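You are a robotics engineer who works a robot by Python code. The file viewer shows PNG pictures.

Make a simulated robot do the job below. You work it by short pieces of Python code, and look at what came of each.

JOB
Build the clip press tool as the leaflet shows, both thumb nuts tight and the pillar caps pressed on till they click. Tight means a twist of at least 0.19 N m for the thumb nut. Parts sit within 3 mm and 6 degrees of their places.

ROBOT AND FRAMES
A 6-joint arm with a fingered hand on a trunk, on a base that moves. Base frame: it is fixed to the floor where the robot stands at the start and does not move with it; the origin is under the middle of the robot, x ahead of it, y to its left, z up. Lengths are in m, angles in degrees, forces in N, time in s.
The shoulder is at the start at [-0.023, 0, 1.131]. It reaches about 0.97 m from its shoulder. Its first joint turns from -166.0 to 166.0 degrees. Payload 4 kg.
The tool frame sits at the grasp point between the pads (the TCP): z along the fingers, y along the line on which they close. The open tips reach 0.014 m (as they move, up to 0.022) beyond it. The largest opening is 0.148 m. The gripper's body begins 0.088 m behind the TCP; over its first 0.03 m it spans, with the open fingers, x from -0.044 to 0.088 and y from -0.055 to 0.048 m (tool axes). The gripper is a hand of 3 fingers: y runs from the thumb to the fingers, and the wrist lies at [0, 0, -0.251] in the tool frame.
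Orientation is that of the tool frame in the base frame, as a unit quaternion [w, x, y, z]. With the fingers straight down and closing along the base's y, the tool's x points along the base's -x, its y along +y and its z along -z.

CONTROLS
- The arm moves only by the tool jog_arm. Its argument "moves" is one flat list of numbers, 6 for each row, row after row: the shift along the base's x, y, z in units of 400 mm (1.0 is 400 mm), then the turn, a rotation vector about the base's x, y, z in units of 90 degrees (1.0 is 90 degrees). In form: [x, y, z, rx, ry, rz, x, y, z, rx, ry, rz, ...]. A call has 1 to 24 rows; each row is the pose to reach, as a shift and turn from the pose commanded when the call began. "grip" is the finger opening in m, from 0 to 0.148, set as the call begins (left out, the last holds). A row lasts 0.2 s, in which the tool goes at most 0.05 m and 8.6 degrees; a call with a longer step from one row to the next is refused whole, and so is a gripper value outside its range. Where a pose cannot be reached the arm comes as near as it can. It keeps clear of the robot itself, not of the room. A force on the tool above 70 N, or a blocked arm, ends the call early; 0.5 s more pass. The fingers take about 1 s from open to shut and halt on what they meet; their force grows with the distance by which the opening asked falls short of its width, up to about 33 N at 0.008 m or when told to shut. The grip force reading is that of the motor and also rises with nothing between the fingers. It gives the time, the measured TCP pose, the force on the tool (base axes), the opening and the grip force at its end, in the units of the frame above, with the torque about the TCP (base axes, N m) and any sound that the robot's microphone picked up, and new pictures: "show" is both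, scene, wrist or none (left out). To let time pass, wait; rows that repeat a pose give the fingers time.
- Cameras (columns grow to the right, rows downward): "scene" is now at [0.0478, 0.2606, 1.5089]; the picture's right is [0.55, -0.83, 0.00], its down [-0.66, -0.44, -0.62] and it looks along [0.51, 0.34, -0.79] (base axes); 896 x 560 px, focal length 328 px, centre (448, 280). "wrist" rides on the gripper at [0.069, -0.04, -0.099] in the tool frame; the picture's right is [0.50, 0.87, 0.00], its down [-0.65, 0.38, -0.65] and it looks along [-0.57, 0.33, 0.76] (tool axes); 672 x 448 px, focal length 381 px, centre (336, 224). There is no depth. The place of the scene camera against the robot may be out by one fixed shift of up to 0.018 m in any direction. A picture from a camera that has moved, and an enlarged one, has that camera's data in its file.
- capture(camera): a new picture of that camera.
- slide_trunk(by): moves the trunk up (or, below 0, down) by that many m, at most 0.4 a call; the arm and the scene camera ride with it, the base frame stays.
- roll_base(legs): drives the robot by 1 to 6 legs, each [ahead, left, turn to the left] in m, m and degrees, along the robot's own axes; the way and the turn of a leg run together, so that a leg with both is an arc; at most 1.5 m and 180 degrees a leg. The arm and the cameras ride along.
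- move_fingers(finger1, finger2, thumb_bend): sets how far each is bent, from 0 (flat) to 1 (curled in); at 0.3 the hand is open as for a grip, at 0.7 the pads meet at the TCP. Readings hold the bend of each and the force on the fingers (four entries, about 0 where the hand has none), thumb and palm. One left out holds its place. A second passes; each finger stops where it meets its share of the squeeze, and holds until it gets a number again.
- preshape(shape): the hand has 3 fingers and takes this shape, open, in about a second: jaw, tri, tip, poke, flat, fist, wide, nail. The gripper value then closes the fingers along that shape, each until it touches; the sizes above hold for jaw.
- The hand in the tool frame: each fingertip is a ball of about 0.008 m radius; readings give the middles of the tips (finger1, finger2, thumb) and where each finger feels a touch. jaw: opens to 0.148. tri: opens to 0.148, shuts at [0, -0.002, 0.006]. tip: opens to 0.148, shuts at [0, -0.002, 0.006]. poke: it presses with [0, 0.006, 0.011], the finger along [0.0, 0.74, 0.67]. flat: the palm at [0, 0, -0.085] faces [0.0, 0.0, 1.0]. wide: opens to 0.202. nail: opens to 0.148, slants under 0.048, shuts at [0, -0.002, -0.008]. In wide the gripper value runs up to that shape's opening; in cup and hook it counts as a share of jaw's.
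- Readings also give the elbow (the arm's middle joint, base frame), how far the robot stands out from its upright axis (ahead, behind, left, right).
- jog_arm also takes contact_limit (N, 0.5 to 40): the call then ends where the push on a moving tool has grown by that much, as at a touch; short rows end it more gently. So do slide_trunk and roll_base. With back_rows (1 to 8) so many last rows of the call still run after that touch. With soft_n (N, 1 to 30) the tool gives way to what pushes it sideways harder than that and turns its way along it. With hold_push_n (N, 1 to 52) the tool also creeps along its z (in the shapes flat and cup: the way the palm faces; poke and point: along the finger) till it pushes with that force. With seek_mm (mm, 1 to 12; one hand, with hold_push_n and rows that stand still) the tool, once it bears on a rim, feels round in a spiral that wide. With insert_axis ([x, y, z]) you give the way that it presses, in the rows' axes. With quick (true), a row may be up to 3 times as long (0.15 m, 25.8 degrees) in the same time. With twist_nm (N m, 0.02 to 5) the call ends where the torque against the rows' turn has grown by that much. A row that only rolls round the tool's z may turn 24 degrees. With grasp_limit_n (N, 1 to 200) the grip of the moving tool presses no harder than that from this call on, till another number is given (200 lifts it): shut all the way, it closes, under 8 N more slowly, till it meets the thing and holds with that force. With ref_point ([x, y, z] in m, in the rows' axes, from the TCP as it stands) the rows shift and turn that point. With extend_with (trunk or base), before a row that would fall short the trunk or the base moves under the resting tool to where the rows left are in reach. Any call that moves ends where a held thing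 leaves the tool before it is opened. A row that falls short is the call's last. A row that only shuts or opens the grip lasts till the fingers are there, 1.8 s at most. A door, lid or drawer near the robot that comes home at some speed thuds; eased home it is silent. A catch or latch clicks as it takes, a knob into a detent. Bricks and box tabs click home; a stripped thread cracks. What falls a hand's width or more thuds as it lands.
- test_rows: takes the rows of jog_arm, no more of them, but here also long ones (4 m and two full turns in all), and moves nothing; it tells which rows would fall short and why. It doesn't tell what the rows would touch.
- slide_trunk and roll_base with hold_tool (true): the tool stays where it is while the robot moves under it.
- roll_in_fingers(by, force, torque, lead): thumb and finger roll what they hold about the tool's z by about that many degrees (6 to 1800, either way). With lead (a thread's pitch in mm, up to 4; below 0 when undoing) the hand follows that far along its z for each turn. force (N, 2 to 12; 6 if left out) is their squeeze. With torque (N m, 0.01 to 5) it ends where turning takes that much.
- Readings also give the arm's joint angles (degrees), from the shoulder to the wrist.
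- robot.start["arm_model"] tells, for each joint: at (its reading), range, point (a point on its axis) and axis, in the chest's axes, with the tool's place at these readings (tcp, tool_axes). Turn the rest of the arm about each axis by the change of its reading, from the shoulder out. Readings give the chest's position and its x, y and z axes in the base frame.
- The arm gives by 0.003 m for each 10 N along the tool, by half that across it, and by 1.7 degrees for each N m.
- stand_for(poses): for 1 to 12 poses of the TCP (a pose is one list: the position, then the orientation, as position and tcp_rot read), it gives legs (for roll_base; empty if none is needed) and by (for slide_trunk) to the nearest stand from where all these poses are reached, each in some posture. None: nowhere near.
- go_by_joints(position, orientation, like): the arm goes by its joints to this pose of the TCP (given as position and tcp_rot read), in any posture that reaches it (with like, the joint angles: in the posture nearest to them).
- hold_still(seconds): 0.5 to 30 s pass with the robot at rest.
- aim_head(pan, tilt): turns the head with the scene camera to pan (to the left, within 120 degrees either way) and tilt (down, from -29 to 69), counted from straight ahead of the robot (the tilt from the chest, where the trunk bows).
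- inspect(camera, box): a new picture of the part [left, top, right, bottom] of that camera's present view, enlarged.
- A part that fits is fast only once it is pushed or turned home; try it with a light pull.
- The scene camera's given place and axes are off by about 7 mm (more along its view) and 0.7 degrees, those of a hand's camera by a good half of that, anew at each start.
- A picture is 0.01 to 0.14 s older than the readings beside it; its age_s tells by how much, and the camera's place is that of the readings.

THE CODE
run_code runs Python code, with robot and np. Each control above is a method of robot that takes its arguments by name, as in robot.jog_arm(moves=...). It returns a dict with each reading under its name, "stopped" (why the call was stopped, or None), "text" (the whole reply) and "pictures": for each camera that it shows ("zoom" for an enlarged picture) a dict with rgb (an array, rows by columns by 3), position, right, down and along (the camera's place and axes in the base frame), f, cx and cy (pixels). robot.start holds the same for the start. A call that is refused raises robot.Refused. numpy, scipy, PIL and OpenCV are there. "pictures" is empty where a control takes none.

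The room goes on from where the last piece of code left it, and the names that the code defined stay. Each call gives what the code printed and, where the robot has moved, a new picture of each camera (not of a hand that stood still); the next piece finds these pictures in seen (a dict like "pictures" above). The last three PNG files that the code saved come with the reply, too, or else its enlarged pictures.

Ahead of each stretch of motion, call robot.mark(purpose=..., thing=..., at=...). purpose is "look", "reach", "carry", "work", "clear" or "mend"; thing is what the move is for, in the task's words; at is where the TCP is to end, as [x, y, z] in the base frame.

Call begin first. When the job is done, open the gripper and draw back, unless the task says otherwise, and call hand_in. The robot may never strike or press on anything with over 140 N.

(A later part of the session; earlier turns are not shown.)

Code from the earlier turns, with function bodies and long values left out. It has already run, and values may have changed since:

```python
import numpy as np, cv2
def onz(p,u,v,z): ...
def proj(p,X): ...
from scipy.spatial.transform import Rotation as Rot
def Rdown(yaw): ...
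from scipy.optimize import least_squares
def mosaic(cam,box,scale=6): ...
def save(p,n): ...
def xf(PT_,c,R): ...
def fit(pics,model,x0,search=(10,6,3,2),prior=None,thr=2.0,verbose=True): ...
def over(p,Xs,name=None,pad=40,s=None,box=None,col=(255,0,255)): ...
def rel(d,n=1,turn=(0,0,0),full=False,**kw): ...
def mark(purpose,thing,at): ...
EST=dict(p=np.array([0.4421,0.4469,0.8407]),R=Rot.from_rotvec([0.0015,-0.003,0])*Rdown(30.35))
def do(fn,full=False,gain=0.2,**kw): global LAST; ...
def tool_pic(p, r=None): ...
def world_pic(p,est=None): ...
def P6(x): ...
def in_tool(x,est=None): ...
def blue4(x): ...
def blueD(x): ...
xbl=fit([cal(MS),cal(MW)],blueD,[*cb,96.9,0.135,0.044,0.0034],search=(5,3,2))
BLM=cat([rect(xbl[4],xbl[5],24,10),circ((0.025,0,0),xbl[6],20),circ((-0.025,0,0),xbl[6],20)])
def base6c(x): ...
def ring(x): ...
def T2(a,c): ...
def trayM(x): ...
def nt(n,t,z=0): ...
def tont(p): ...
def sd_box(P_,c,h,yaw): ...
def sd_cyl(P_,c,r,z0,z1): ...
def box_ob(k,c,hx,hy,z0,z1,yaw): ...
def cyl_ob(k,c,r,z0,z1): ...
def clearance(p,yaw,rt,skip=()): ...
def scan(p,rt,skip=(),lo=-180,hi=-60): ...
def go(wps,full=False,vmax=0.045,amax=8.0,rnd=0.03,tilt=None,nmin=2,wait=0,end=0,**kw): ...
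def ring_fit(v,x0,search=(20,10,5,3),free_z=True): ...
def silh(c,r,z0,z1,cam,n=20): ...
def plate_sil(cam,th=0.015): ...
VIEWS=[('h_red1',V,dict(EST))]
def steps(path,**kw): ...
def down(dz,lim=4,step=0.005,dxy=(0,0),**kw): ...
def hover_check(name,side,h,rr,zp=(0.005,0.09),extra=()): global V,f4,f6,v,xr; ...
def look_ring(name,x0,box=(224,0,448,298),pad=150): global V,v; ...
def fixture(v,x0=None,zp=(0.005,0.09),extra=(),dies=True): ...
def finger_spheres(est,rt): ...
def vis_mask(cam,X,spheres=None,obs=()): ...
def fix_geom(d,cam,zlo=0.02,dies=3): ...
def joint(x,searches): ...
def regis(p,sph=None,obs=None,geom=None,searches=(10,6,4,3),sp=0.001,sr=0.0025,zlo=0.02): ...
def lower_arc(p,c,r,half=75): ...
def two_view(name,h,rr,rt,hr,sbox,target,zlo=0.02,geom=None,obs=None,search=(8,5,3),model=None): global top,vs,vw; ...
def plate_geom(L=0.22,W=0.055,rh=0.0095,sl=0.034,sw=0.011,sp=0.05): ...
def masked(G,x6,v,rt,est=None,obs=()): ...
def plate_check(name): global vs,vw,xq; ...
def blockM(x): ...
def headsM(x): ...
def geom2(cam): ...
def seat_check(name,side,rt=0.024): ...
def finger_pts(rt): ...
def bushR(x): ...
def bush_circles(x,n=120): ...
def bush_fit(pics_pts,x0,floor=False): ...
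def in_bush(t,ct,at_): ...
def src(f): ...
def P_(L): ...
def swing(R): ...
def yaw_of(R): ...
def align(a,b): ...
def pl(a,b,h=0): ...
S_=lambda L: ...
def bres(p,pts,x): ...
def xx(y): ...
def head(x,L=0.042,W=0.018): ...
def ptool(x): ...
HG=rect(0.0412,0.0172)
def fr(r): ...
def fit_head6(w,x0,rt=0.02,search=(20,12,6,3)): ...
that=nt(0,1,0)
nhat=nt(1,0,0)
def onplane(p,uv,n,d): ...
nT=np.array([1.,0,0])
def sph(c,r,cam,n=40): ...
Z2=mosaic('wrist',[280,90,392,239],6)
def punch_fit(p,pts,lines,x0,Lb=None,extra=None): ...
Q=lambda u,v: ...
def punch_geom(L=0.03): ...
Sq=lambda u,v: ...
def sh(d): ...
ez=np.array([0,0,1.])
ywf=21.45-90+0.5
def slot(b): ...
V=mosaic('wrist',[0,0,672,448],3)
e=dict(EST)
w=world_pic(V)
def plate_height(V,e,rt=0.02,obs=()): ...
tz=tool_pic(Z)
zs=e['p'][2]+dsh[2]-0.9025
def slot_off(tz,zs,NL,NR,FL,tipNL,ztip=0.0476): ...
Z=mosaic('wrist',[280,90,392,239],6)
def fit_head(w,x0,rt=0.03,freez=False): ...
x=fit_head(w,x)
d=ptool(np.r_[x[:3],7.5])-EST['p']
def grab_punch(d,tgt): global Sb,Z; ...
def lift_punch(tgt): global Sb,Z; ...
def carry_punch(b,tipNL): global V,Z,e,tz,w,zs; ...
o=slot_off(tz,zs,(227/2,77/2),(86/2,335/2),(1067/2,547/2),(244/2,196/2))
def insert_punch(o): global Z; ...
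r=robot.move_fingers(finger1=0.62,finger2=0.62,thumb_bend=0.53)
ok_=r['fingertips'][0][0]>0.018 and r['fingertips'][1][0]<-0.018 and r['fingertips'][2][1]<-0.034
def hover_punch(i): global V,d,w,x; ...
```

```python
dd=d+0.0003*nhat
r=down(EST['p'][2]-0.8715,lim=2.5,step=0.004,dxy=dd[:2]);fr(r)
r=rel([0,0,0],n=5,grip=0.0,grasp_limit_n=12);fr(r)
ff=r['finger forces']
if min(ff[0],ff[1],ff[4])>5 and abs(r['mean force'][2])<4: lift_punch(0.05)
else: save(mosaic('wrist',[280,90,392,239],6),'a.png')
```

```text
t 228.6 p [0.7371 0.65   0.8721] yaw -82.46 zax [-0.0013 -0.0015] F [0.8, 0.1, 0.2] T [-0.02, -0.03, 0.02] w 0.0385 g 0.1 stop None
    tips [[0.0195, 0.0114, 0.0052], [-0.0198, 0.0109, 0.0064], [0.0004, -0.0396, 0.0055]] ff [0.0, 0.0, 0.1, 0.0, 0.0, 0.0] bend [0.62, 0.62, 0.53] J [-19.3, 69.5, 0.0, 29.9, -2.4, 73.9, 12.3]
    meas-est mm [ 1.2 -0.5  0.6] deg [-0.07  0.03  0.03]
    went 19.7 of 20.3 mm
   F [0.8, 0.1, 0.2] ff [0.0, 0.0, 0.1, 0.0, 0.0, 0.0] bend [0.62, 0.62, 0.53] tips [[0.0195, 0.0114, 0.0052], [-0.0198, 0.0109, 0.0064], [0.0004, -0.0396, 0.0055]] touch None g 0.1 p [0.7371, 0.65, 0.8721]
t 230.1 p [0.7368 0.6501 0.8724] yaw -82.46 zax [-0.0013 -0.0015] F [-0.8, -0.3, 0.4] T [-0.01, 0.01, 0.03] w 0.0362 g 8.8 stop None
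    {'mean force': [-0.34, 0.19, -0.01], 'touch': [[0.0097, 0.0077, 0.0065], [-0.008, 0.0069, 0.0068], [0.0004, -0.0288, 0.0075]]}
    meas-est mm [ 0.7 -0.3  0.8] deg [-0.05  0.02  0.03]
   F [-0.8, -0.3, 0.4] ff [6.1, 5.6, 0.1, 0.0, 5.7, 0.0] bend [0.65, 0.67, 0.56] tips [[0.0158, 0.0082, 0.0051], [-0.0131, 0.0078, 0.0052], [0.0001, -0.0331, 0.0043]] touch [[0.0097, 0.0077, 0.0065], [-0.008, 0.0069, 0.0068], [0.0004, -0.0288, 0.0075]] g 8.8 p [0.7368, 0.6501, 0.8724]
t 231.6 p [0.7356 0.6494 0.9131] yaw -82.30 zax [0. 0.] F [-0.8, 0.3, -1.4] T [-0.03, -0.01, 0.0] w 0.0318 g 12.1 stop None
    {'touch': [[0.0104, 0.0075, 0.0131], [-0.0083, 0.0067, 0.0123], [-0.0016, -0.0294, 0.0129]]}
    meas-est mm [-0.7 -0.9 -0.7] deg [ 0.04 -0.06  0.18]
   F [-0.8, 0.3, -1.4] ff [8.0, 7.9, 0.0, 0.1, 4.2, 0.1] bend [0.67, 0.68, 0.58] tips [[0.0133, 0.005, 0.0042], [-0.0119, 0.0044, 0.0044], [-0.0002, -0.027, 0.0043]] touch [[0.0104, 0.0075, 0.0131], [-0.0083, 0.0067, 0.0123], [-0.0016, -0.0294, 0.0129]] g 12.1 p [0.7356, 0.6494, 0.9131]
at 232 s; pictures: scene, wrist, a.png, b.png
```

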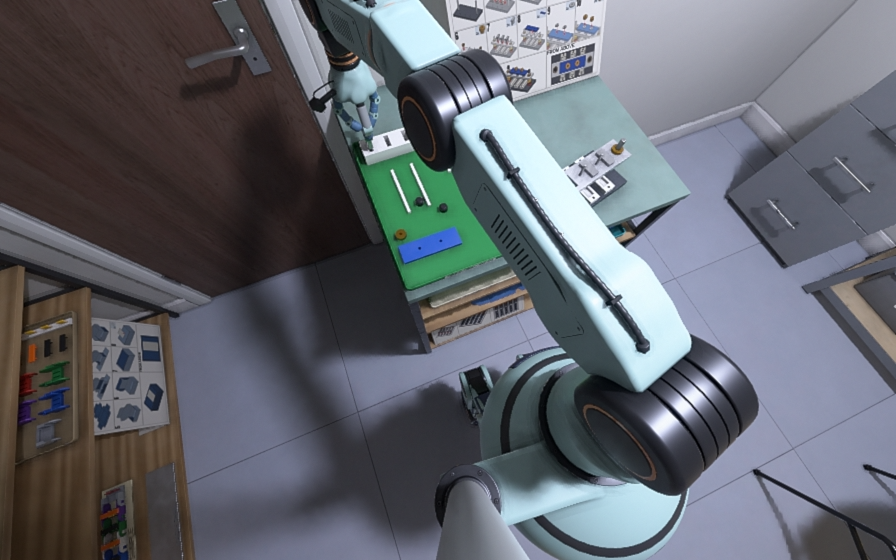

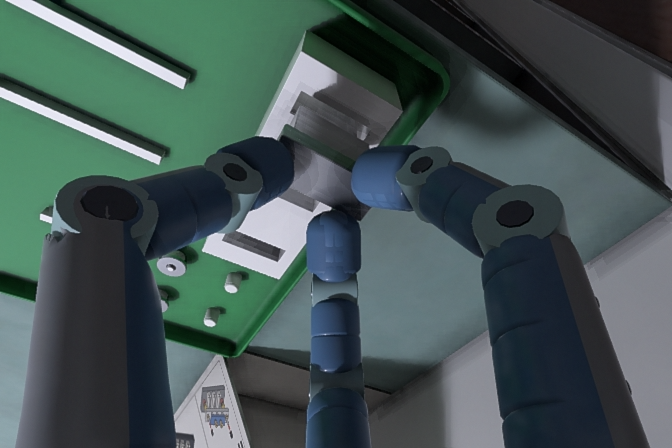

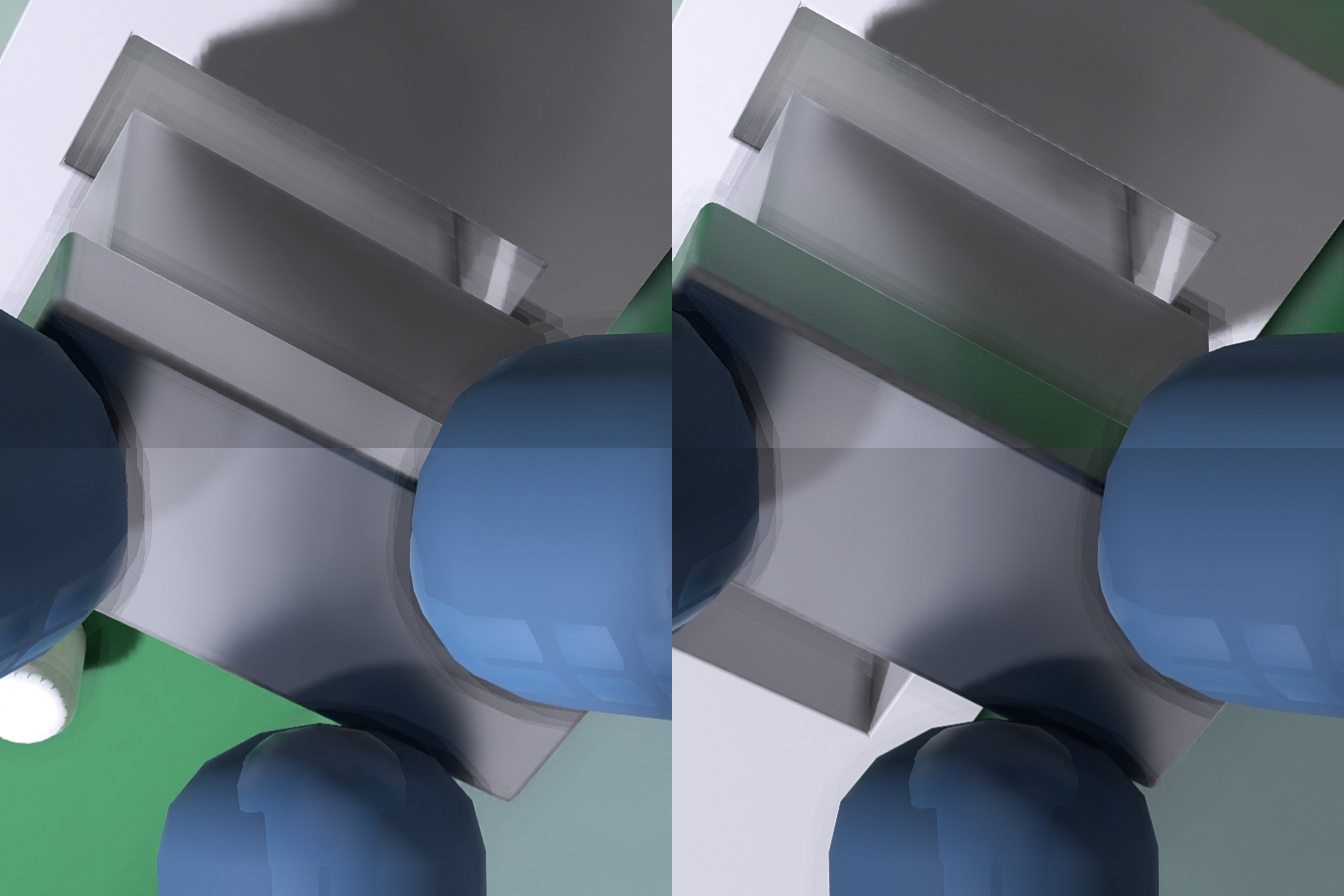

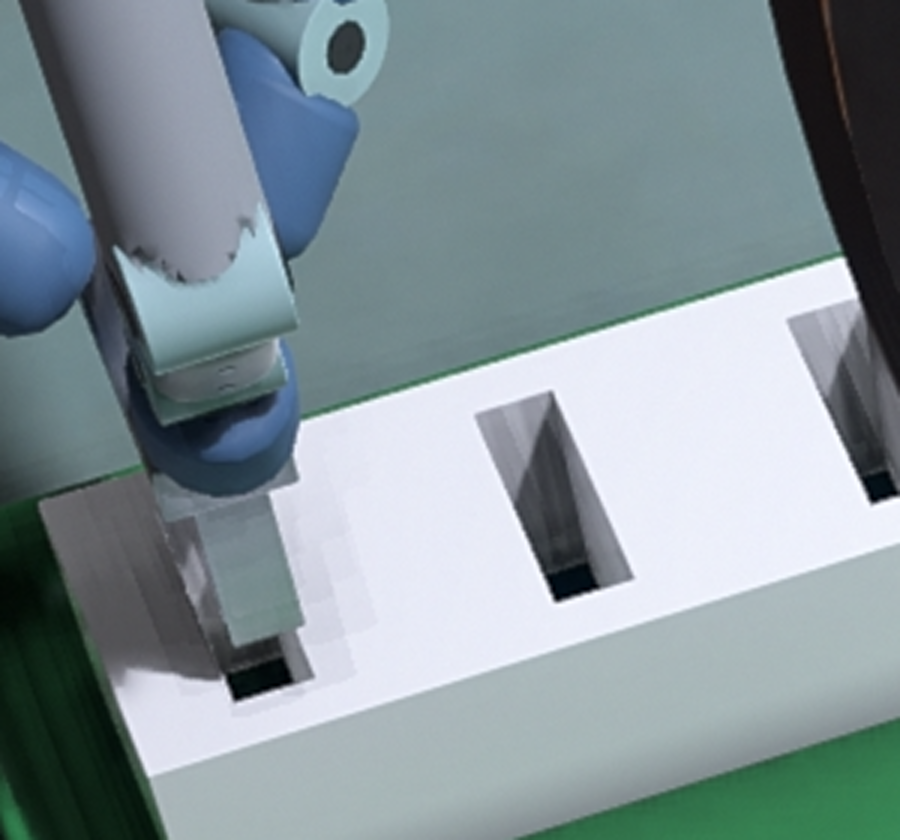

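```python
t2=tool_pic(Z2)
Mp=np.array([onplane(t2,(134.3,109),ez,0.0476),onplane(t2,(71,232),ez,0.0186),onplane(t2,(508,801),ez,0.0108)])
Ml=[(onplane(t2,(95,611),ez,0.0108),onplane(t2,(335,722),ez,0.0108)),(onplane(t2,(110,250),ez,0.0184),onplane(t2,(440,425),ez,0.0184))]
C0=np.array([0.0008,-0.0047,0.0476])
def dpose(tz,P3,L2):
    def res(y):
        R=Rot.from_rotvec(y[3:],degrees=True);f=lambda X:R.apply(X-C0)+C0+y[:3]
        o=list((proj(tz,f(Mp))-np.array(P3)).ravel())
        for (a,b),Q in zip(Ml,L2):
            A_,B_=proj(tz,f(np.array([a,b])));t=(B_-A_)/np.linalg.norm(B_-A_)
            for q in Q: d=np.array(q)-A_;o.append(t[0]*d[1]-t[1]*d[0])
        return np.r_[o,y[2]/0.0005]
    so=least_squares(res,np.zeros(6)+1e-5,x_scale=[.001]*3+[1]*3);print('res',np.round(so.fun,1),'d mm',np.round(so.x[:3]*1000,2),'rot',np.round(so.x[3:],2));return so.x
y=dpose(tool_pic(Z),[(122,90),(36,203),(481,787)],[[(63,585),(296,703)],[(87,224),(455,426)]])
```

```text
res [ 0.   0.1  0.9 -1.8 -0.4  0.9 -1.6  3.1 -1.6 -0.7 -0.5] d mm [ 0.75 -1.26 -0.23] rot [-2.25  0.23 -0.44]
at 232 s; pictures: none, as the robot has not moved
```

```python
Rrel=Rot.from_rotvec(y[3:],degrees=True);Tc=C0+y[:3]
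Rt=Rdown(ywf)*Rrel.inv();ywt=yaw_of(Rt);T=swing(Rt)
pt=slot(0.05)+[0,0,0.004]-Rt.apply(Tc)
r=go([(EST['p']+[0,0,0.06],yaw_of(EST['R'])),(pt+[0.04,0.015,0.045],ywt),(pt+[0,0,0.015],ywt),(pt,ywt)],vmax=0.036,tilt=T);fr(r)
V=mosaic('wrist',[0,0,672,448],3);e=dict(EST);w=world_pic(V);VIEWS.append(('pslot',V,e))
Z=mosaic('wrist',[280,90,392,239],6);tz=tool_pic(Z)
vw,dsh=plate_height(V,e)
save(Z,'a.png')
over(vw,[vw['X']],'b.png',box=[500,0,1600,700],s=1)
save(cv2.resize(Z['rgb'][0:400,0:672],None,fx=2,fy=2,interpolation=cv2.INTER_CUBIC),'c.png')
```

```text
t 235.7 p [0.4906 0.2496 0.9522] yaw -68.56 zax [-0.0368 -0.0185] F [-0.7, -0.1, -1.8] T [-0.01, -0.02, -0.02] w 0.0317 g 12.0 stop None
    {'touch': [[0.0103, 0.0075, 0.0132], [-0.0076, 0.0058, 0.0127], [-0.0021, -0.0285, 0.0127]]}
    meas-est mm [ 0.2  1.7 -1.4] deg [-0.01  0.1  -0.06]
   F [-0.7, -0.1, -1.8] ff [7.8, 7.6, 0.0, 0.0, 3.9, 0.0] bend [0.67, 0.68, 0.58] tips [[0.0133, 0.005, 0.0042], [-0.0119, 0.0044, 0.0044], [-0.0002, -0.027, 0.0043]] touch [[0.0103, 0.0075, 0.0132], [-0.0076, 0.0058, 0.0127], [-0.0021, -0.0285, 0.0127]] g 12.0 p [0.4906, 0.2496, 0.9522]
  regis n 316 med 0.97 shift mm [0.2 0.3 0.1] rot mrad [ 0.5 -0.9  0.5]
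at 236 s; pictures: scene, wrist, a.png, b.png, c.png
```

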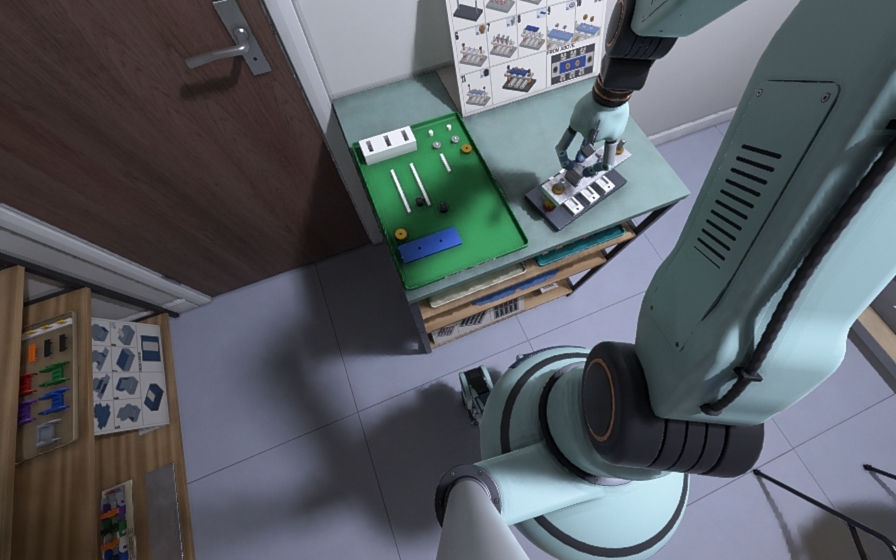

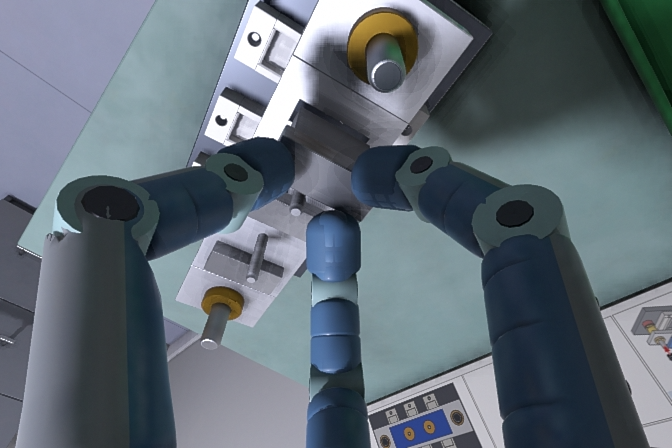

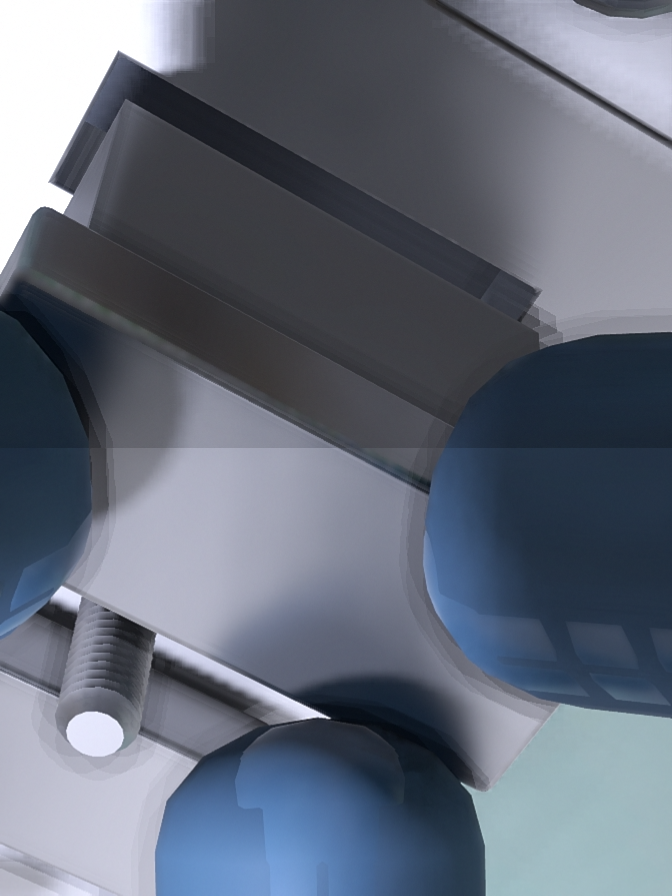

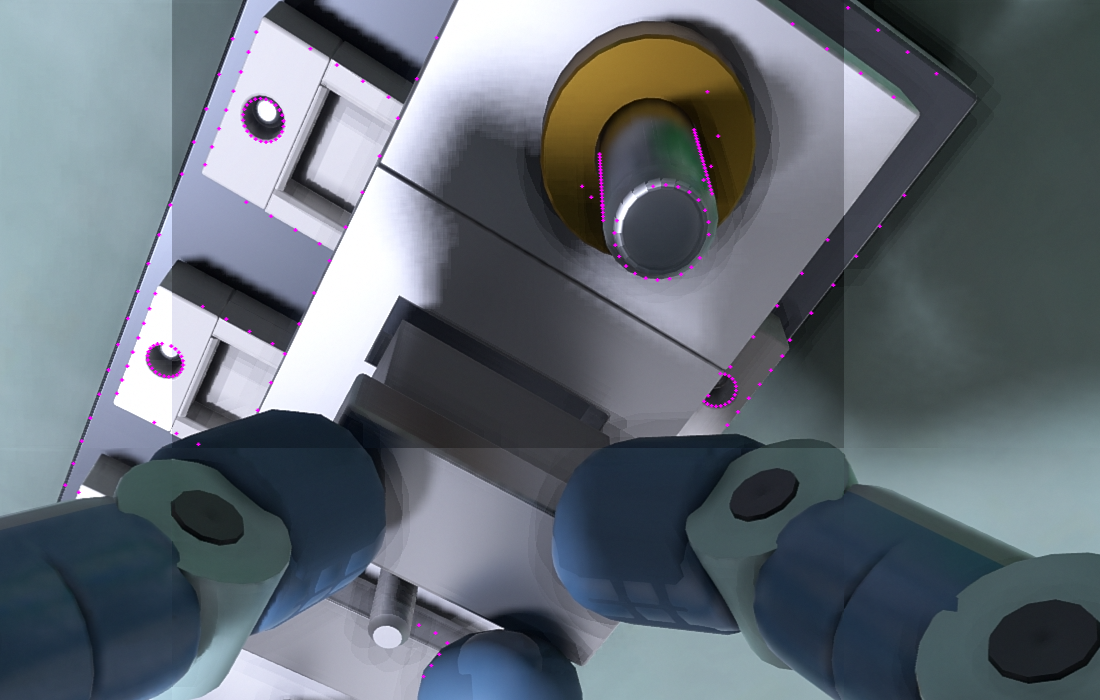

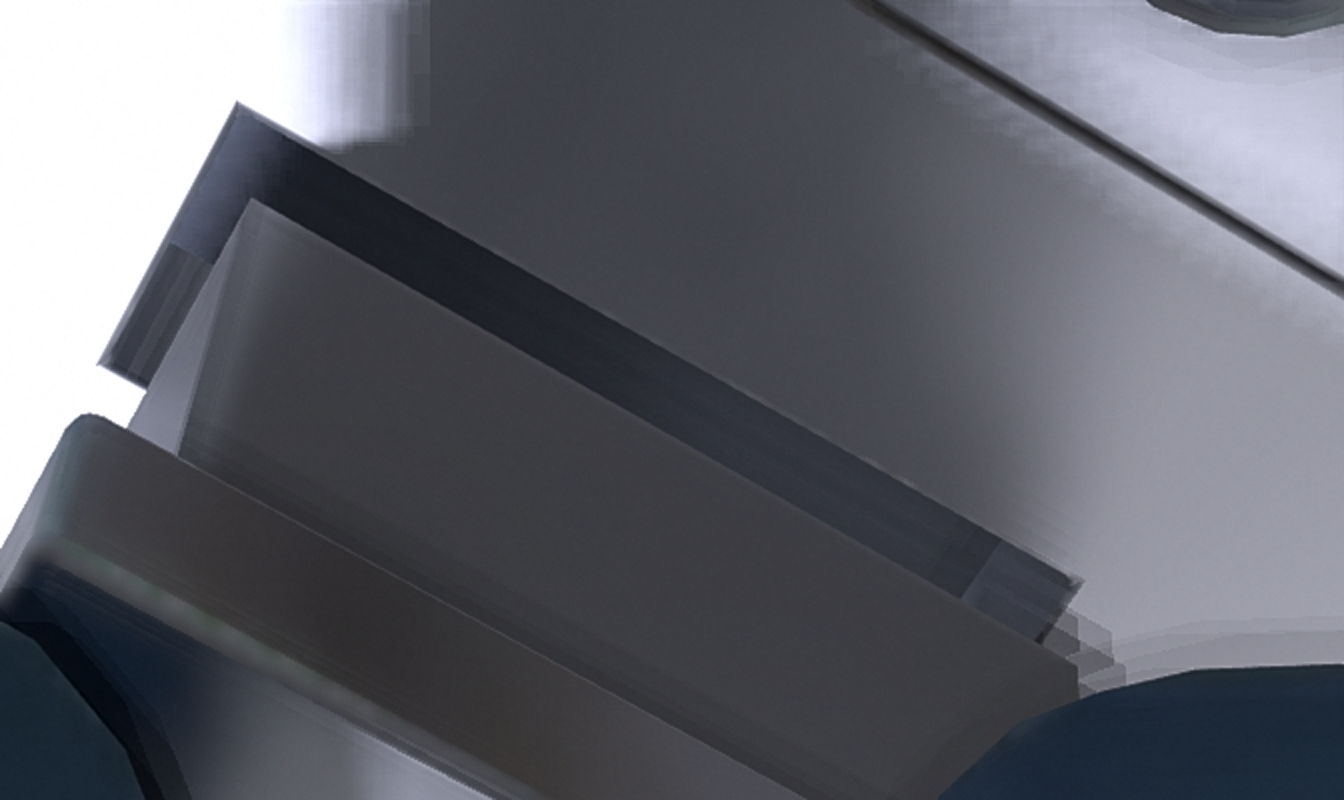

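```python
y=dpose(tz,[(126,99),(43,206),(485,791)],[[(64,586),(326,717)],[(90,228),(455,427)]])
wzz=world_pic(Z,e);zp=0.9025-dsh[2]
A_,B_,C_=[onz(wzz,u/2,v/2,zp) for u,v in((238,103),(99,364),(1082,580))]
tipc=e['R'].apply(C0+y[:3])+e['p'];ow=(B_+C_)/2-tipc
print('slot centre',(B_+C_)/2,'tip',tipc,'off',ow*1000,'slot heading',np.degrees(np.arctan2(*(C_-A_)[[1,0]])),'punch heading',yaw_of(e['R']*Rot.from_rotvec(y[3:],degrees=True))+89.5)
if np.abs(ow[:2]).max()<0.002:
    r=down(0.033,lim=3,step=0.004,dxy=ow[:2]);fr(r)
save(mosaic('wrist',[280,90,392,239],6),'a.png')
```

```text
res [ 0.1  0.1  0.3 -0.8 -0.1  0.2 -1.5  1.8 -0.  -0.9  0.1] d mm [ 0.14 -0.68  0.04] rot [-2.46 -0.44 -0.44]
slot centre [0.4825 0.2463 0.9024] tip [0.4834 0.2463 0.9059] off [-0.8503 -0.0326 -3.5462] slot heading 21.445331817350645 punch heading 21.449684159685432
t 238.0 p [0.4897 0.248  0.9205] yaw -68.72 zax [-0.0363 -0.0212] F [1.1, 0.5, -0.9] T [0.01, 0.02, 0.02] w 0.0317 g 11.6 stop None
    {'touch': [[0.0098, 0.0074, 0.0126], [-0.0073, 0.0057, 0.013], [-0.002, -0.0282, 0.0131]]}
    tips [[0.0133, 0.005, 0.0042], [-0.0119, 0.0044, 0.0044], [-0.0002, -0.027, 0.0043]] ff [7.8, 7.8, 0.1, 0.0, 4.2, 0.0] bend [0.67, 0.68, 0.58] J [20.8, 25.3, 0.0, 111.9, 1.3, 37.4, -43.0]
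    meas-est mm [ 0.1 -0.2  0.2] deg [-0.17  0.05 -0.21]
    went 32.8 of 33.0 mm
   F [1.1, 0.5, -0.9] ff [7.8, 7.8, 0.1, 0.0, 4.2, 0.0] bend [0.67, 0.68, 0.58] tips [[0.0133, 0.005, 0.0042], [-0.0119, 0.0044, 0.0044], [-0.0002, -0.027, 0.0043]] touch [[0.0098, 0.0074, 0.0126], [-0.0073, 0.0057, 0.013], [-0.002, -0.0282, 0.0131]] g 11.6 p [0.4897, 0.248, 0.9205]
at 238 s; pictures: scene, wrist, a.png
```

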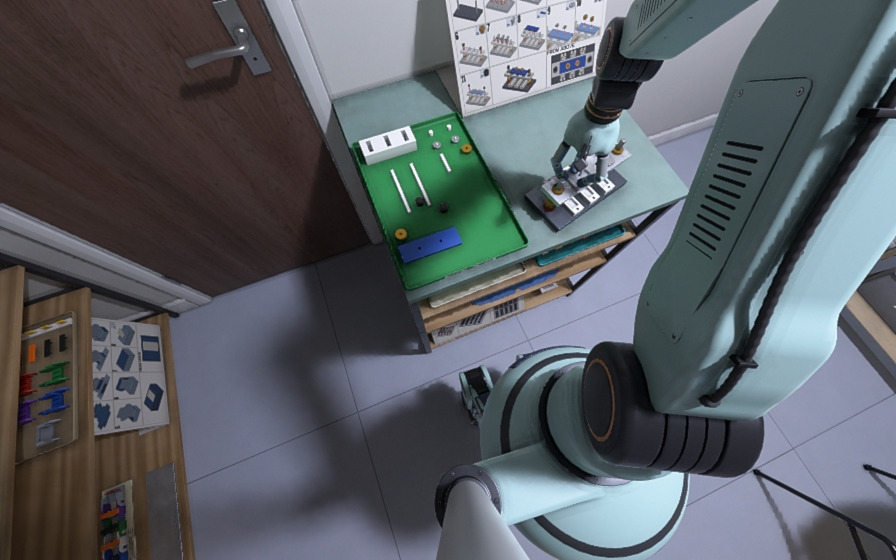

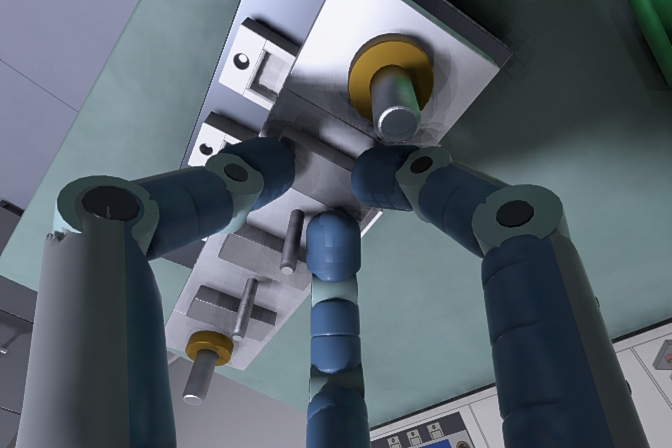

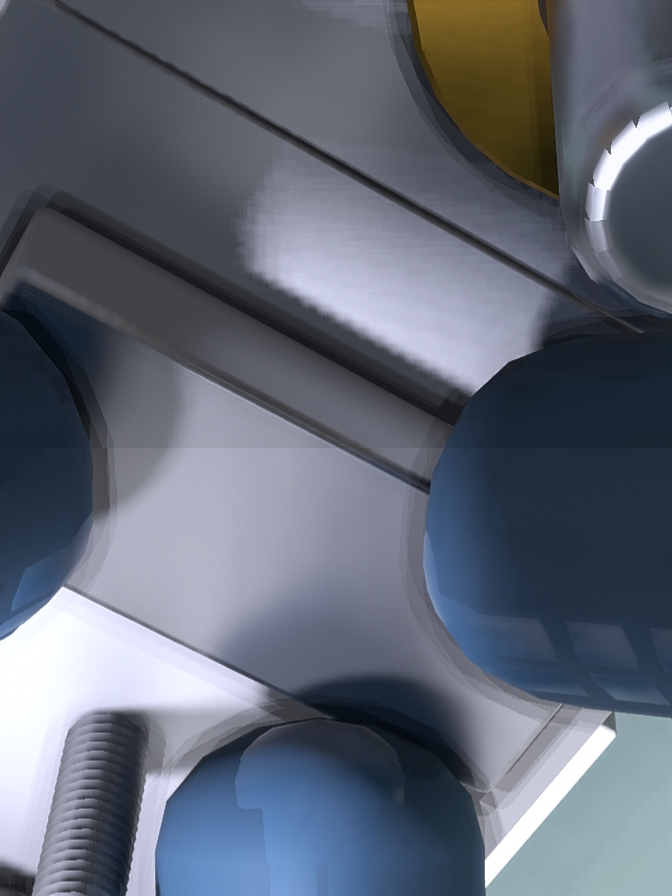

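```python
mark('clear','T punch in the left slot',EST['p']+[0,0,0.05])
r=rel([0,0,0],n=1,grip=0.048);fr(r)
print(xbl);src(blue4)
ywb=96.9-180
BP=np.array([0.009,-0.009,0])     # plate centre in the tool frame
p=np.r_[xbl[:2],0]-Rdown(ywb).apply(BP)
mark('reach','blue clamp plate',np.r_[p[:2],0.835])
r=go([(np.r_[EST['p'][:2],0.98],yaw_of(EST['R'])),(np.r_[p[:2]+[0.005,-0.05],0.95],ywb),(np.r_[p[:2],0.875],ywb)],grip=0.1)
r=robot.preshape(shape='nail')
r=rel([0,0,0],n=1,grip=0.068,grasp_limit_n=12);fr(r);print(r['gripper_width'])
V=mosaic('wrist',[0,0,672,448],3);w=world_pic(V);VIEWS.append(('bluehover',V,dict(EST)))
save(V['rgb'][::2,::2],'a.png')
Sx=mosaic('scene',[530,105,679,198],6);save(Sx,'b.png')
```

```text
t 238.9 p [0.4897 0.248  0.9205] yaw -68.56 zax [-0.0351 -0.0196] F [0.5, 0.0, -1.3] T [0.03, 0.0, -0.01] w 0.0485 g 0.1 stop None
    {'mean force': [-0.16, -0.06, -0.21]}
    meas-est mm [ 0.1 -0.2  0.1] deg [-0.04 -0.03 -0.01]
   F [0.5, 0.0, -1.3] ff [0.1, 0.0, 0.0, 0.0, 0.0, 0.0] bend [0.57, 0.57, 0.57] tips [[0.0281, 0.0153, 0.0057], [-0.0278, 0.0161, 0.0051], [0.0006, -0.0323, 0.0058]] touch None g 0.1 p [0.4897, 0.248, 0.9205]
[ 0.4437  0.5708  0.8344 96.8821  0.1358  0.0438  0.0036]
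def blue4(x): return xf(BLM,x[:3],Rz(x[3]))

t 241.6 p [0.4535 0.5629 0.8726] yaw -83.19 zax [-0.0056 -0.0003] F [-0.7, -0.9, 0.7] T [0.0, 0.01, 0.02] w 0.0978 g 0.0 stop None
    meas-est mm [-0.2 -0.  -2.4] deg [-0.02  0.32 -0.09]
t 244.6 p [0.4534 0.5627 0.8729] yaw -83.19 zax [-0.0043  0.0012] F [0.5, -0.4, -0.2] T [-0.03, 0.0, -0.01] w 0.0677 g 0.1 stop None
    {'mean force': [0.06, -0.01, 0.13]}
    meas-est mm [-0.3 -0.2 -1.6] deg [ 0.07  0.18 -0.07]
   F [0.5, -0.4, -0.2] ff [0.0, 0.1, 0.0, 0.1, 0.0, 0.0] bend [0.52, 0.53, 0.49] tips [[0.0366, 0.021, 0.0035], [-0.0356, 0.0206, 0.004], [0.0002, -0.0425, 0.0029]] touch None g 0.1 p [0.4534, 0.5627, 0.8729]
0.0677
at 245 s; pictures: scene, wrist, a.png, b.png
```

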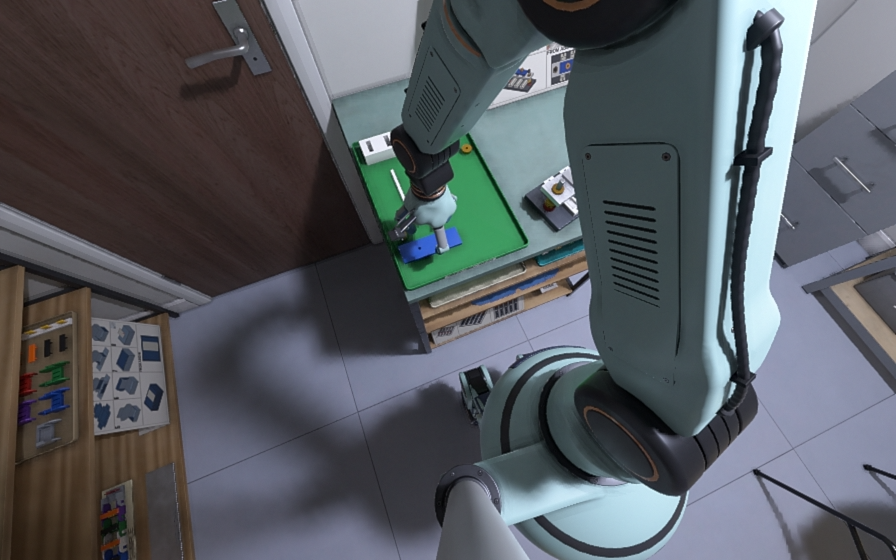

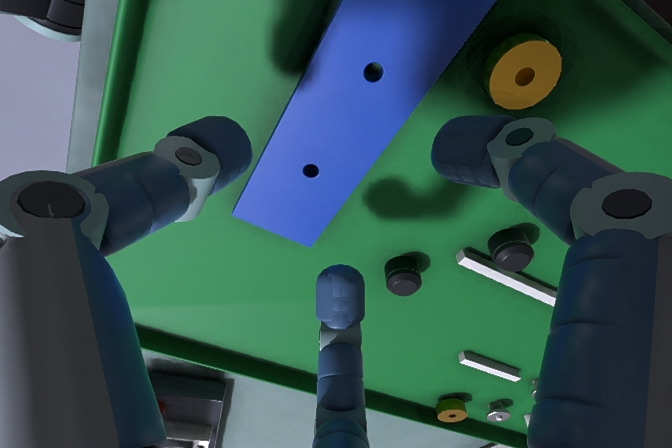

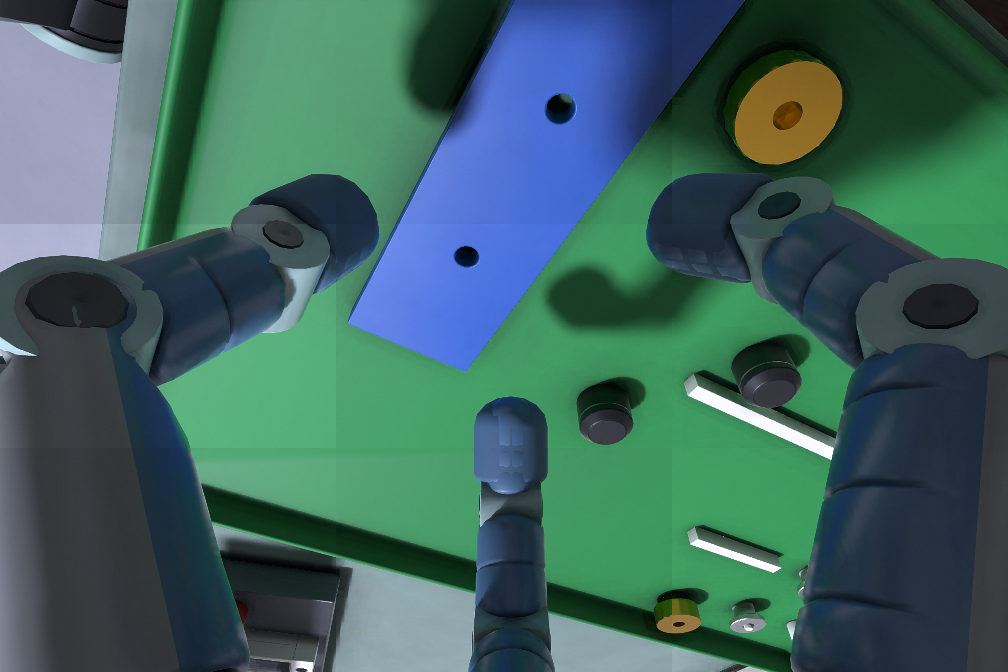

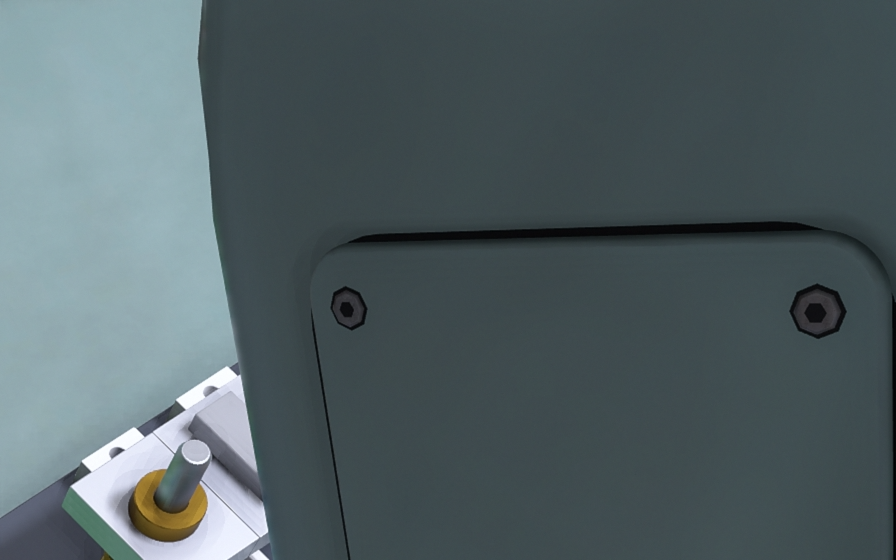

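```python
md=masked(BLM,xbl[:4],w,0.042)
xq=fit([w],lambda q:md(q),xbl[:4],search=(16,10,5,3));xq2=fit([w],lambda q:md(np.r_[q[0],q[1],0.8344,q[2]]),xbl[[0,1,3]],search=(16,10,5,3))
print(xq,xq2,'tool',in_tool(np.r_[xq,0,0])[0],EST['p'])
xn=ring_fit(w,np.r_[0.4829,0.6281,0.841,0.0122,0.0033]);print(xn,'nut tool',in_tool(np.r_[xn[:3],0,0,0])[0])
over(w,[blue4(xq)[0],ring(xn)[0]],'a.png',box=[600,0,1800,900],s=1)
tb=tool_pic(V)
print('thumb DIP',onplane(tb,(283*2,234*2),nT,0.0085),'PIP',onplane(tb,(78*2,298*2),nT,0.010))
Zb=mosaic('wrist',[320,30,432,105],6);save(Zb,'b.png')
```

```text
fit med 0.35 px, inl 80/102
  fit med 0.75 px, inl 49/102
[ 0.4467  0.5714  0.8335 96.8726] [ 0.4463  0.5719 96.8952] tool [ 0.0092 -0.0057  0.0408] [0.4536 0.5629 0.8742]
  fit med 0.38 px, inl 78/80
[0.4864 0.6289 0.8389 0.0122 0.0033] nut tool [0.0616 0.0405 0.0353]
thumb DIP [ 0.0085 -0.0498 -0.0181] PIP [ 0.01   -0.0659 -0.0483]
at 245 s; pictures: a.png, b.png
```

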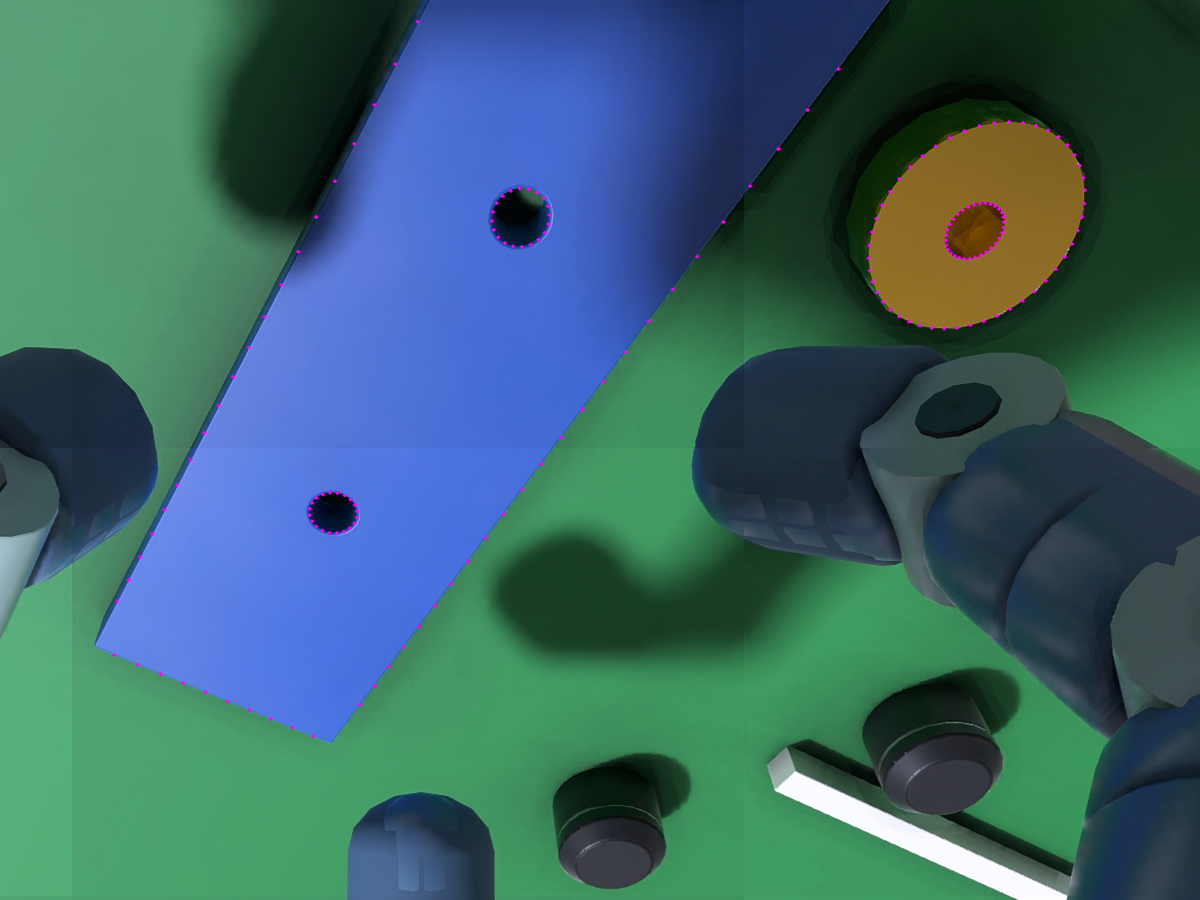

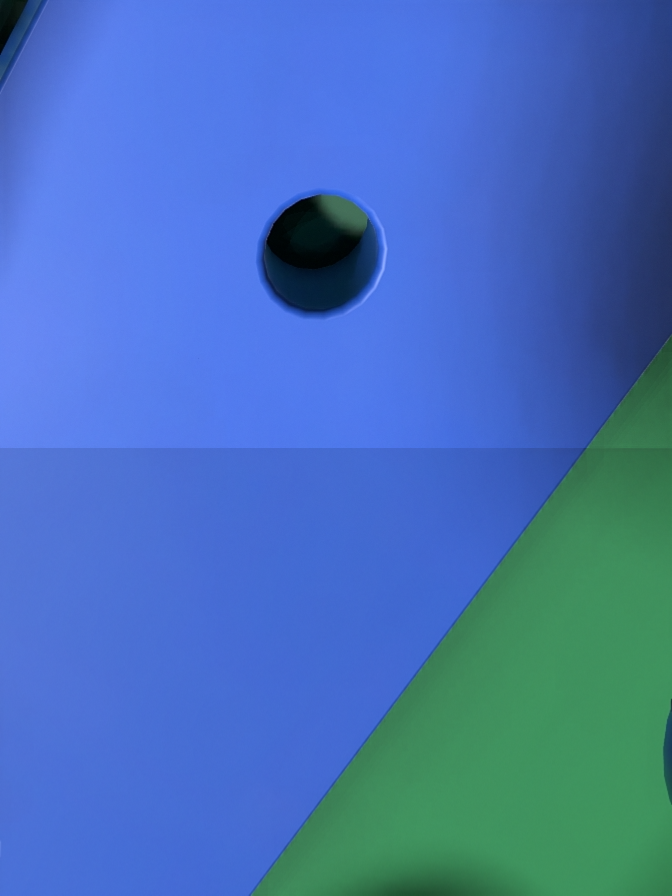

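```python
d=EST['R'].apply([0.0092-0.011,-0.0057+0.010,0])
r=down(0.043,lim=3,step=0.005,dxy=d[:2],grip=0.064);fr(r)
V=mosaic('wrist',[0,0,672,448],3);w=world_pic(V);VIEWS.append(('bluedown',V,dict(EST)))
md=masked(BLM,xq,w,0.040);x2=fit([w],lambda q:md(q),xq,search=(16,10,5,3));print(x2,in_tool(np.r_[x2,0,0])[0])
over(w,[blue4(x2)[0]],'a.png',box=[300,0,1900,1000],s=0.75)
```

```text
t 247.2 p [0.459  0.5614 0.8338] yaw -83.19 zax [-0.0043  0.0012] F [0.6, -0.8, 1.0] T [0.0, -0.03, -0.01] w 0.0633 g 0.0 stop stopped in row 9: the force on the tool changed by as much as was asked; the commanded pose now lies on the row's line, as far along as the tool got
    {'touch': [[0.0329, 0.0209, 0.0096], None, None]}
    tips [[0.035, 0.0201, 0.002], [-0.0356, 0.0201, 0.0011], [-0.0004, -0.0399, 0.001]] ff [0.9, 0.2, 0.0, 0.0, 0.1, 0.0] bend [0.54, 0.54, 0.46] J [-20.1, 32.7, 0.0, 120.2, -6.6, 20.6, 19.3]
    went 40.4 of 43.0 mm
   F [0.6, -0.8, 1.0] ff [0.9, 0.2, 0.0, 0.0, 0.1, 0.0] bend [0.54, 0.54, 0.46] tips [[0.035, 0.0201, 0.002], [-0.0356, 0.0201, 0.0011], [-0.0004, -0.0399, 0.001]] touch [[0.0329, 0.0209, 0.0096], None, None] g 0.0 p [0.459, 0.5614, 0.8338]
  fit med 0.47 px, inl 65/98
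[ 0.4463  0.5713  0.8332 96.9816] [ 0.011  -0.0105  0.0006]
at 247 s; pictures: scene, wrist, a.png
```

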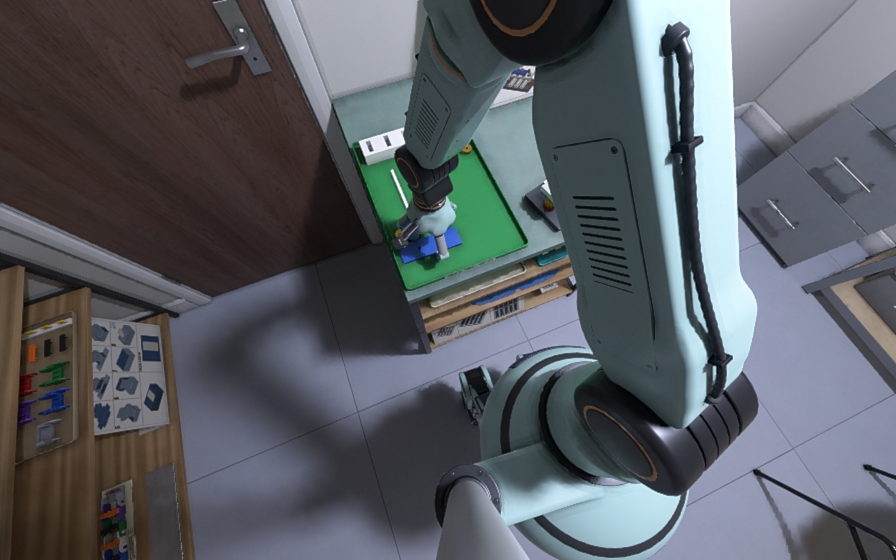

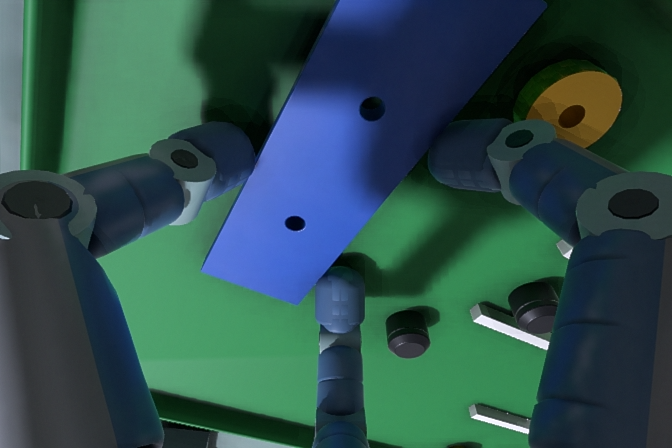

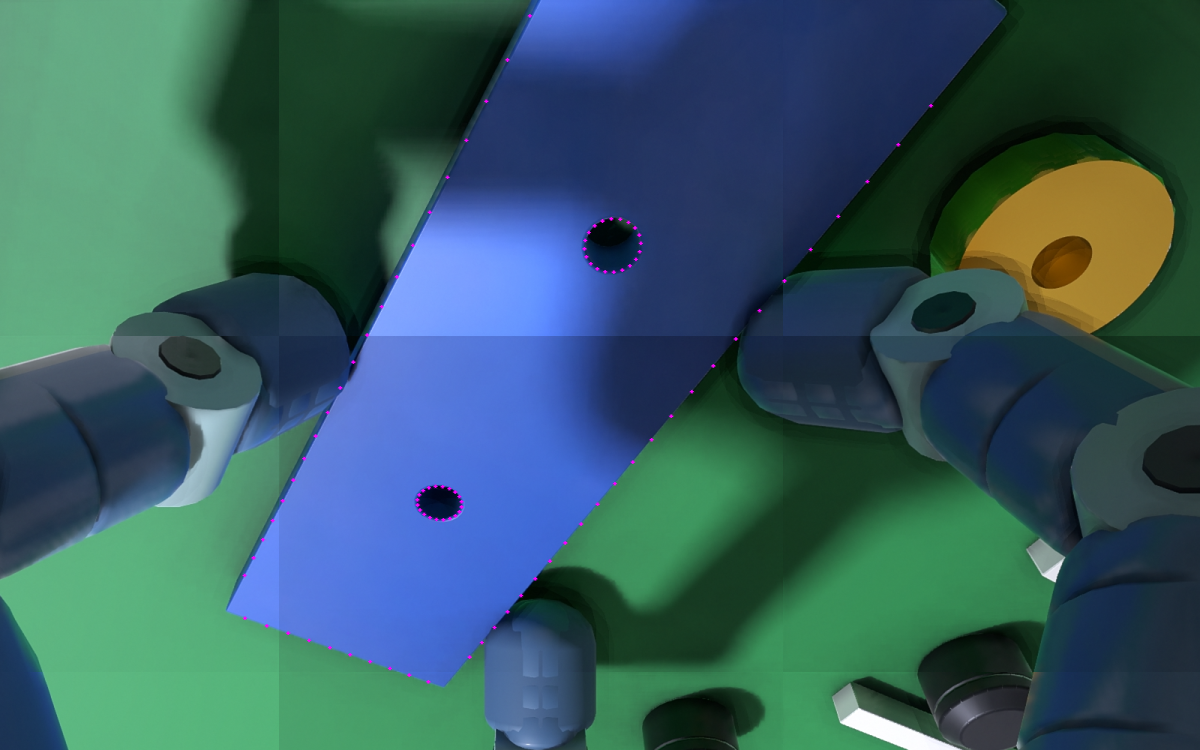

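```python
m=[]
for dz in(-0.002,-0.0037,-0.0047,-0.005,-0.005): m+=[0,0,dz/0.4,0,0,0]
r=do(robot.jog_arm,True,moves=m,grip=0.0,grasp_limit_n=7.5);fr(r)
V=mosaic('wrist',[0,0,672,448],3);w=world_pic(V);VIEWS.append(('bluegrip',V,dict(EST)))
md=masked(BLM,x2,w,0.037);x3=fit([w],lambda q:md(q),np.r_[x2,0,0],search=(16,10,5,3));print(x3,in_tool(x3)[0])
over(w,[xf(BLM,*P6(x3))[0]],'a.png',box=[300,0,1900,1000],s=0.75)
```

```text
t 248.7 p [0.4578 0.5606 0.8309] yaw -83.19 zax [-0.0013 -0.0015] F [-1.6, 1.0, 4.8] T [-0.02, 0.17, 0.01] w 0.0476 g 6.8 stop None
    {'touch': [[0.0234, 0.0107, 0.0], [-0.0217, 0.0102, -0.0014], [0.0, -0.0352, 0.002]]}
    tips [[0.0242, 0.017, -0.0082], [-0.024, 0.0156, -0.008], [0.0002, -0.0394, -0.0029]] ff [3.9, 4.0, 0.0, 0.1, 12.2, 0.1] bend [0.62, 0.63, 0.44] J [-20.1, 33.3, 0.0, 120.1, -7.4, 20.2, 20.2]
    meas-est mm [-0.3 -1.   2.1] deg [-0.1  -0.03 -0.06]
   F [-1.6, 1.0, 4.8] ff [3.9, 4.0, 0.0, 0.1, 12.2, 0.1] bend [0.62, 0.63, 0.44] tips [[0.0242, 0.017, -0.0082], [-0.024, 0.0156, -0.008], [0.0002, -0.0394, -0.0029]] touch [[0.0234, 0.0107, 0.0], [-0.0217, 0.0102, -0.0014], [0.0, -0.0352, 0.002]] g 6.8 p [0.4578, 0.5606, 0.8309]
  fit med 0.32 px, inl 64/96
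[ 0.4458  0.5715  0.8313 96.2486 -0.1005 -0.1092] [ 0.0112 -0.011  -0.0025]
at 249 s; pictures: scene, wrist, a.png
```

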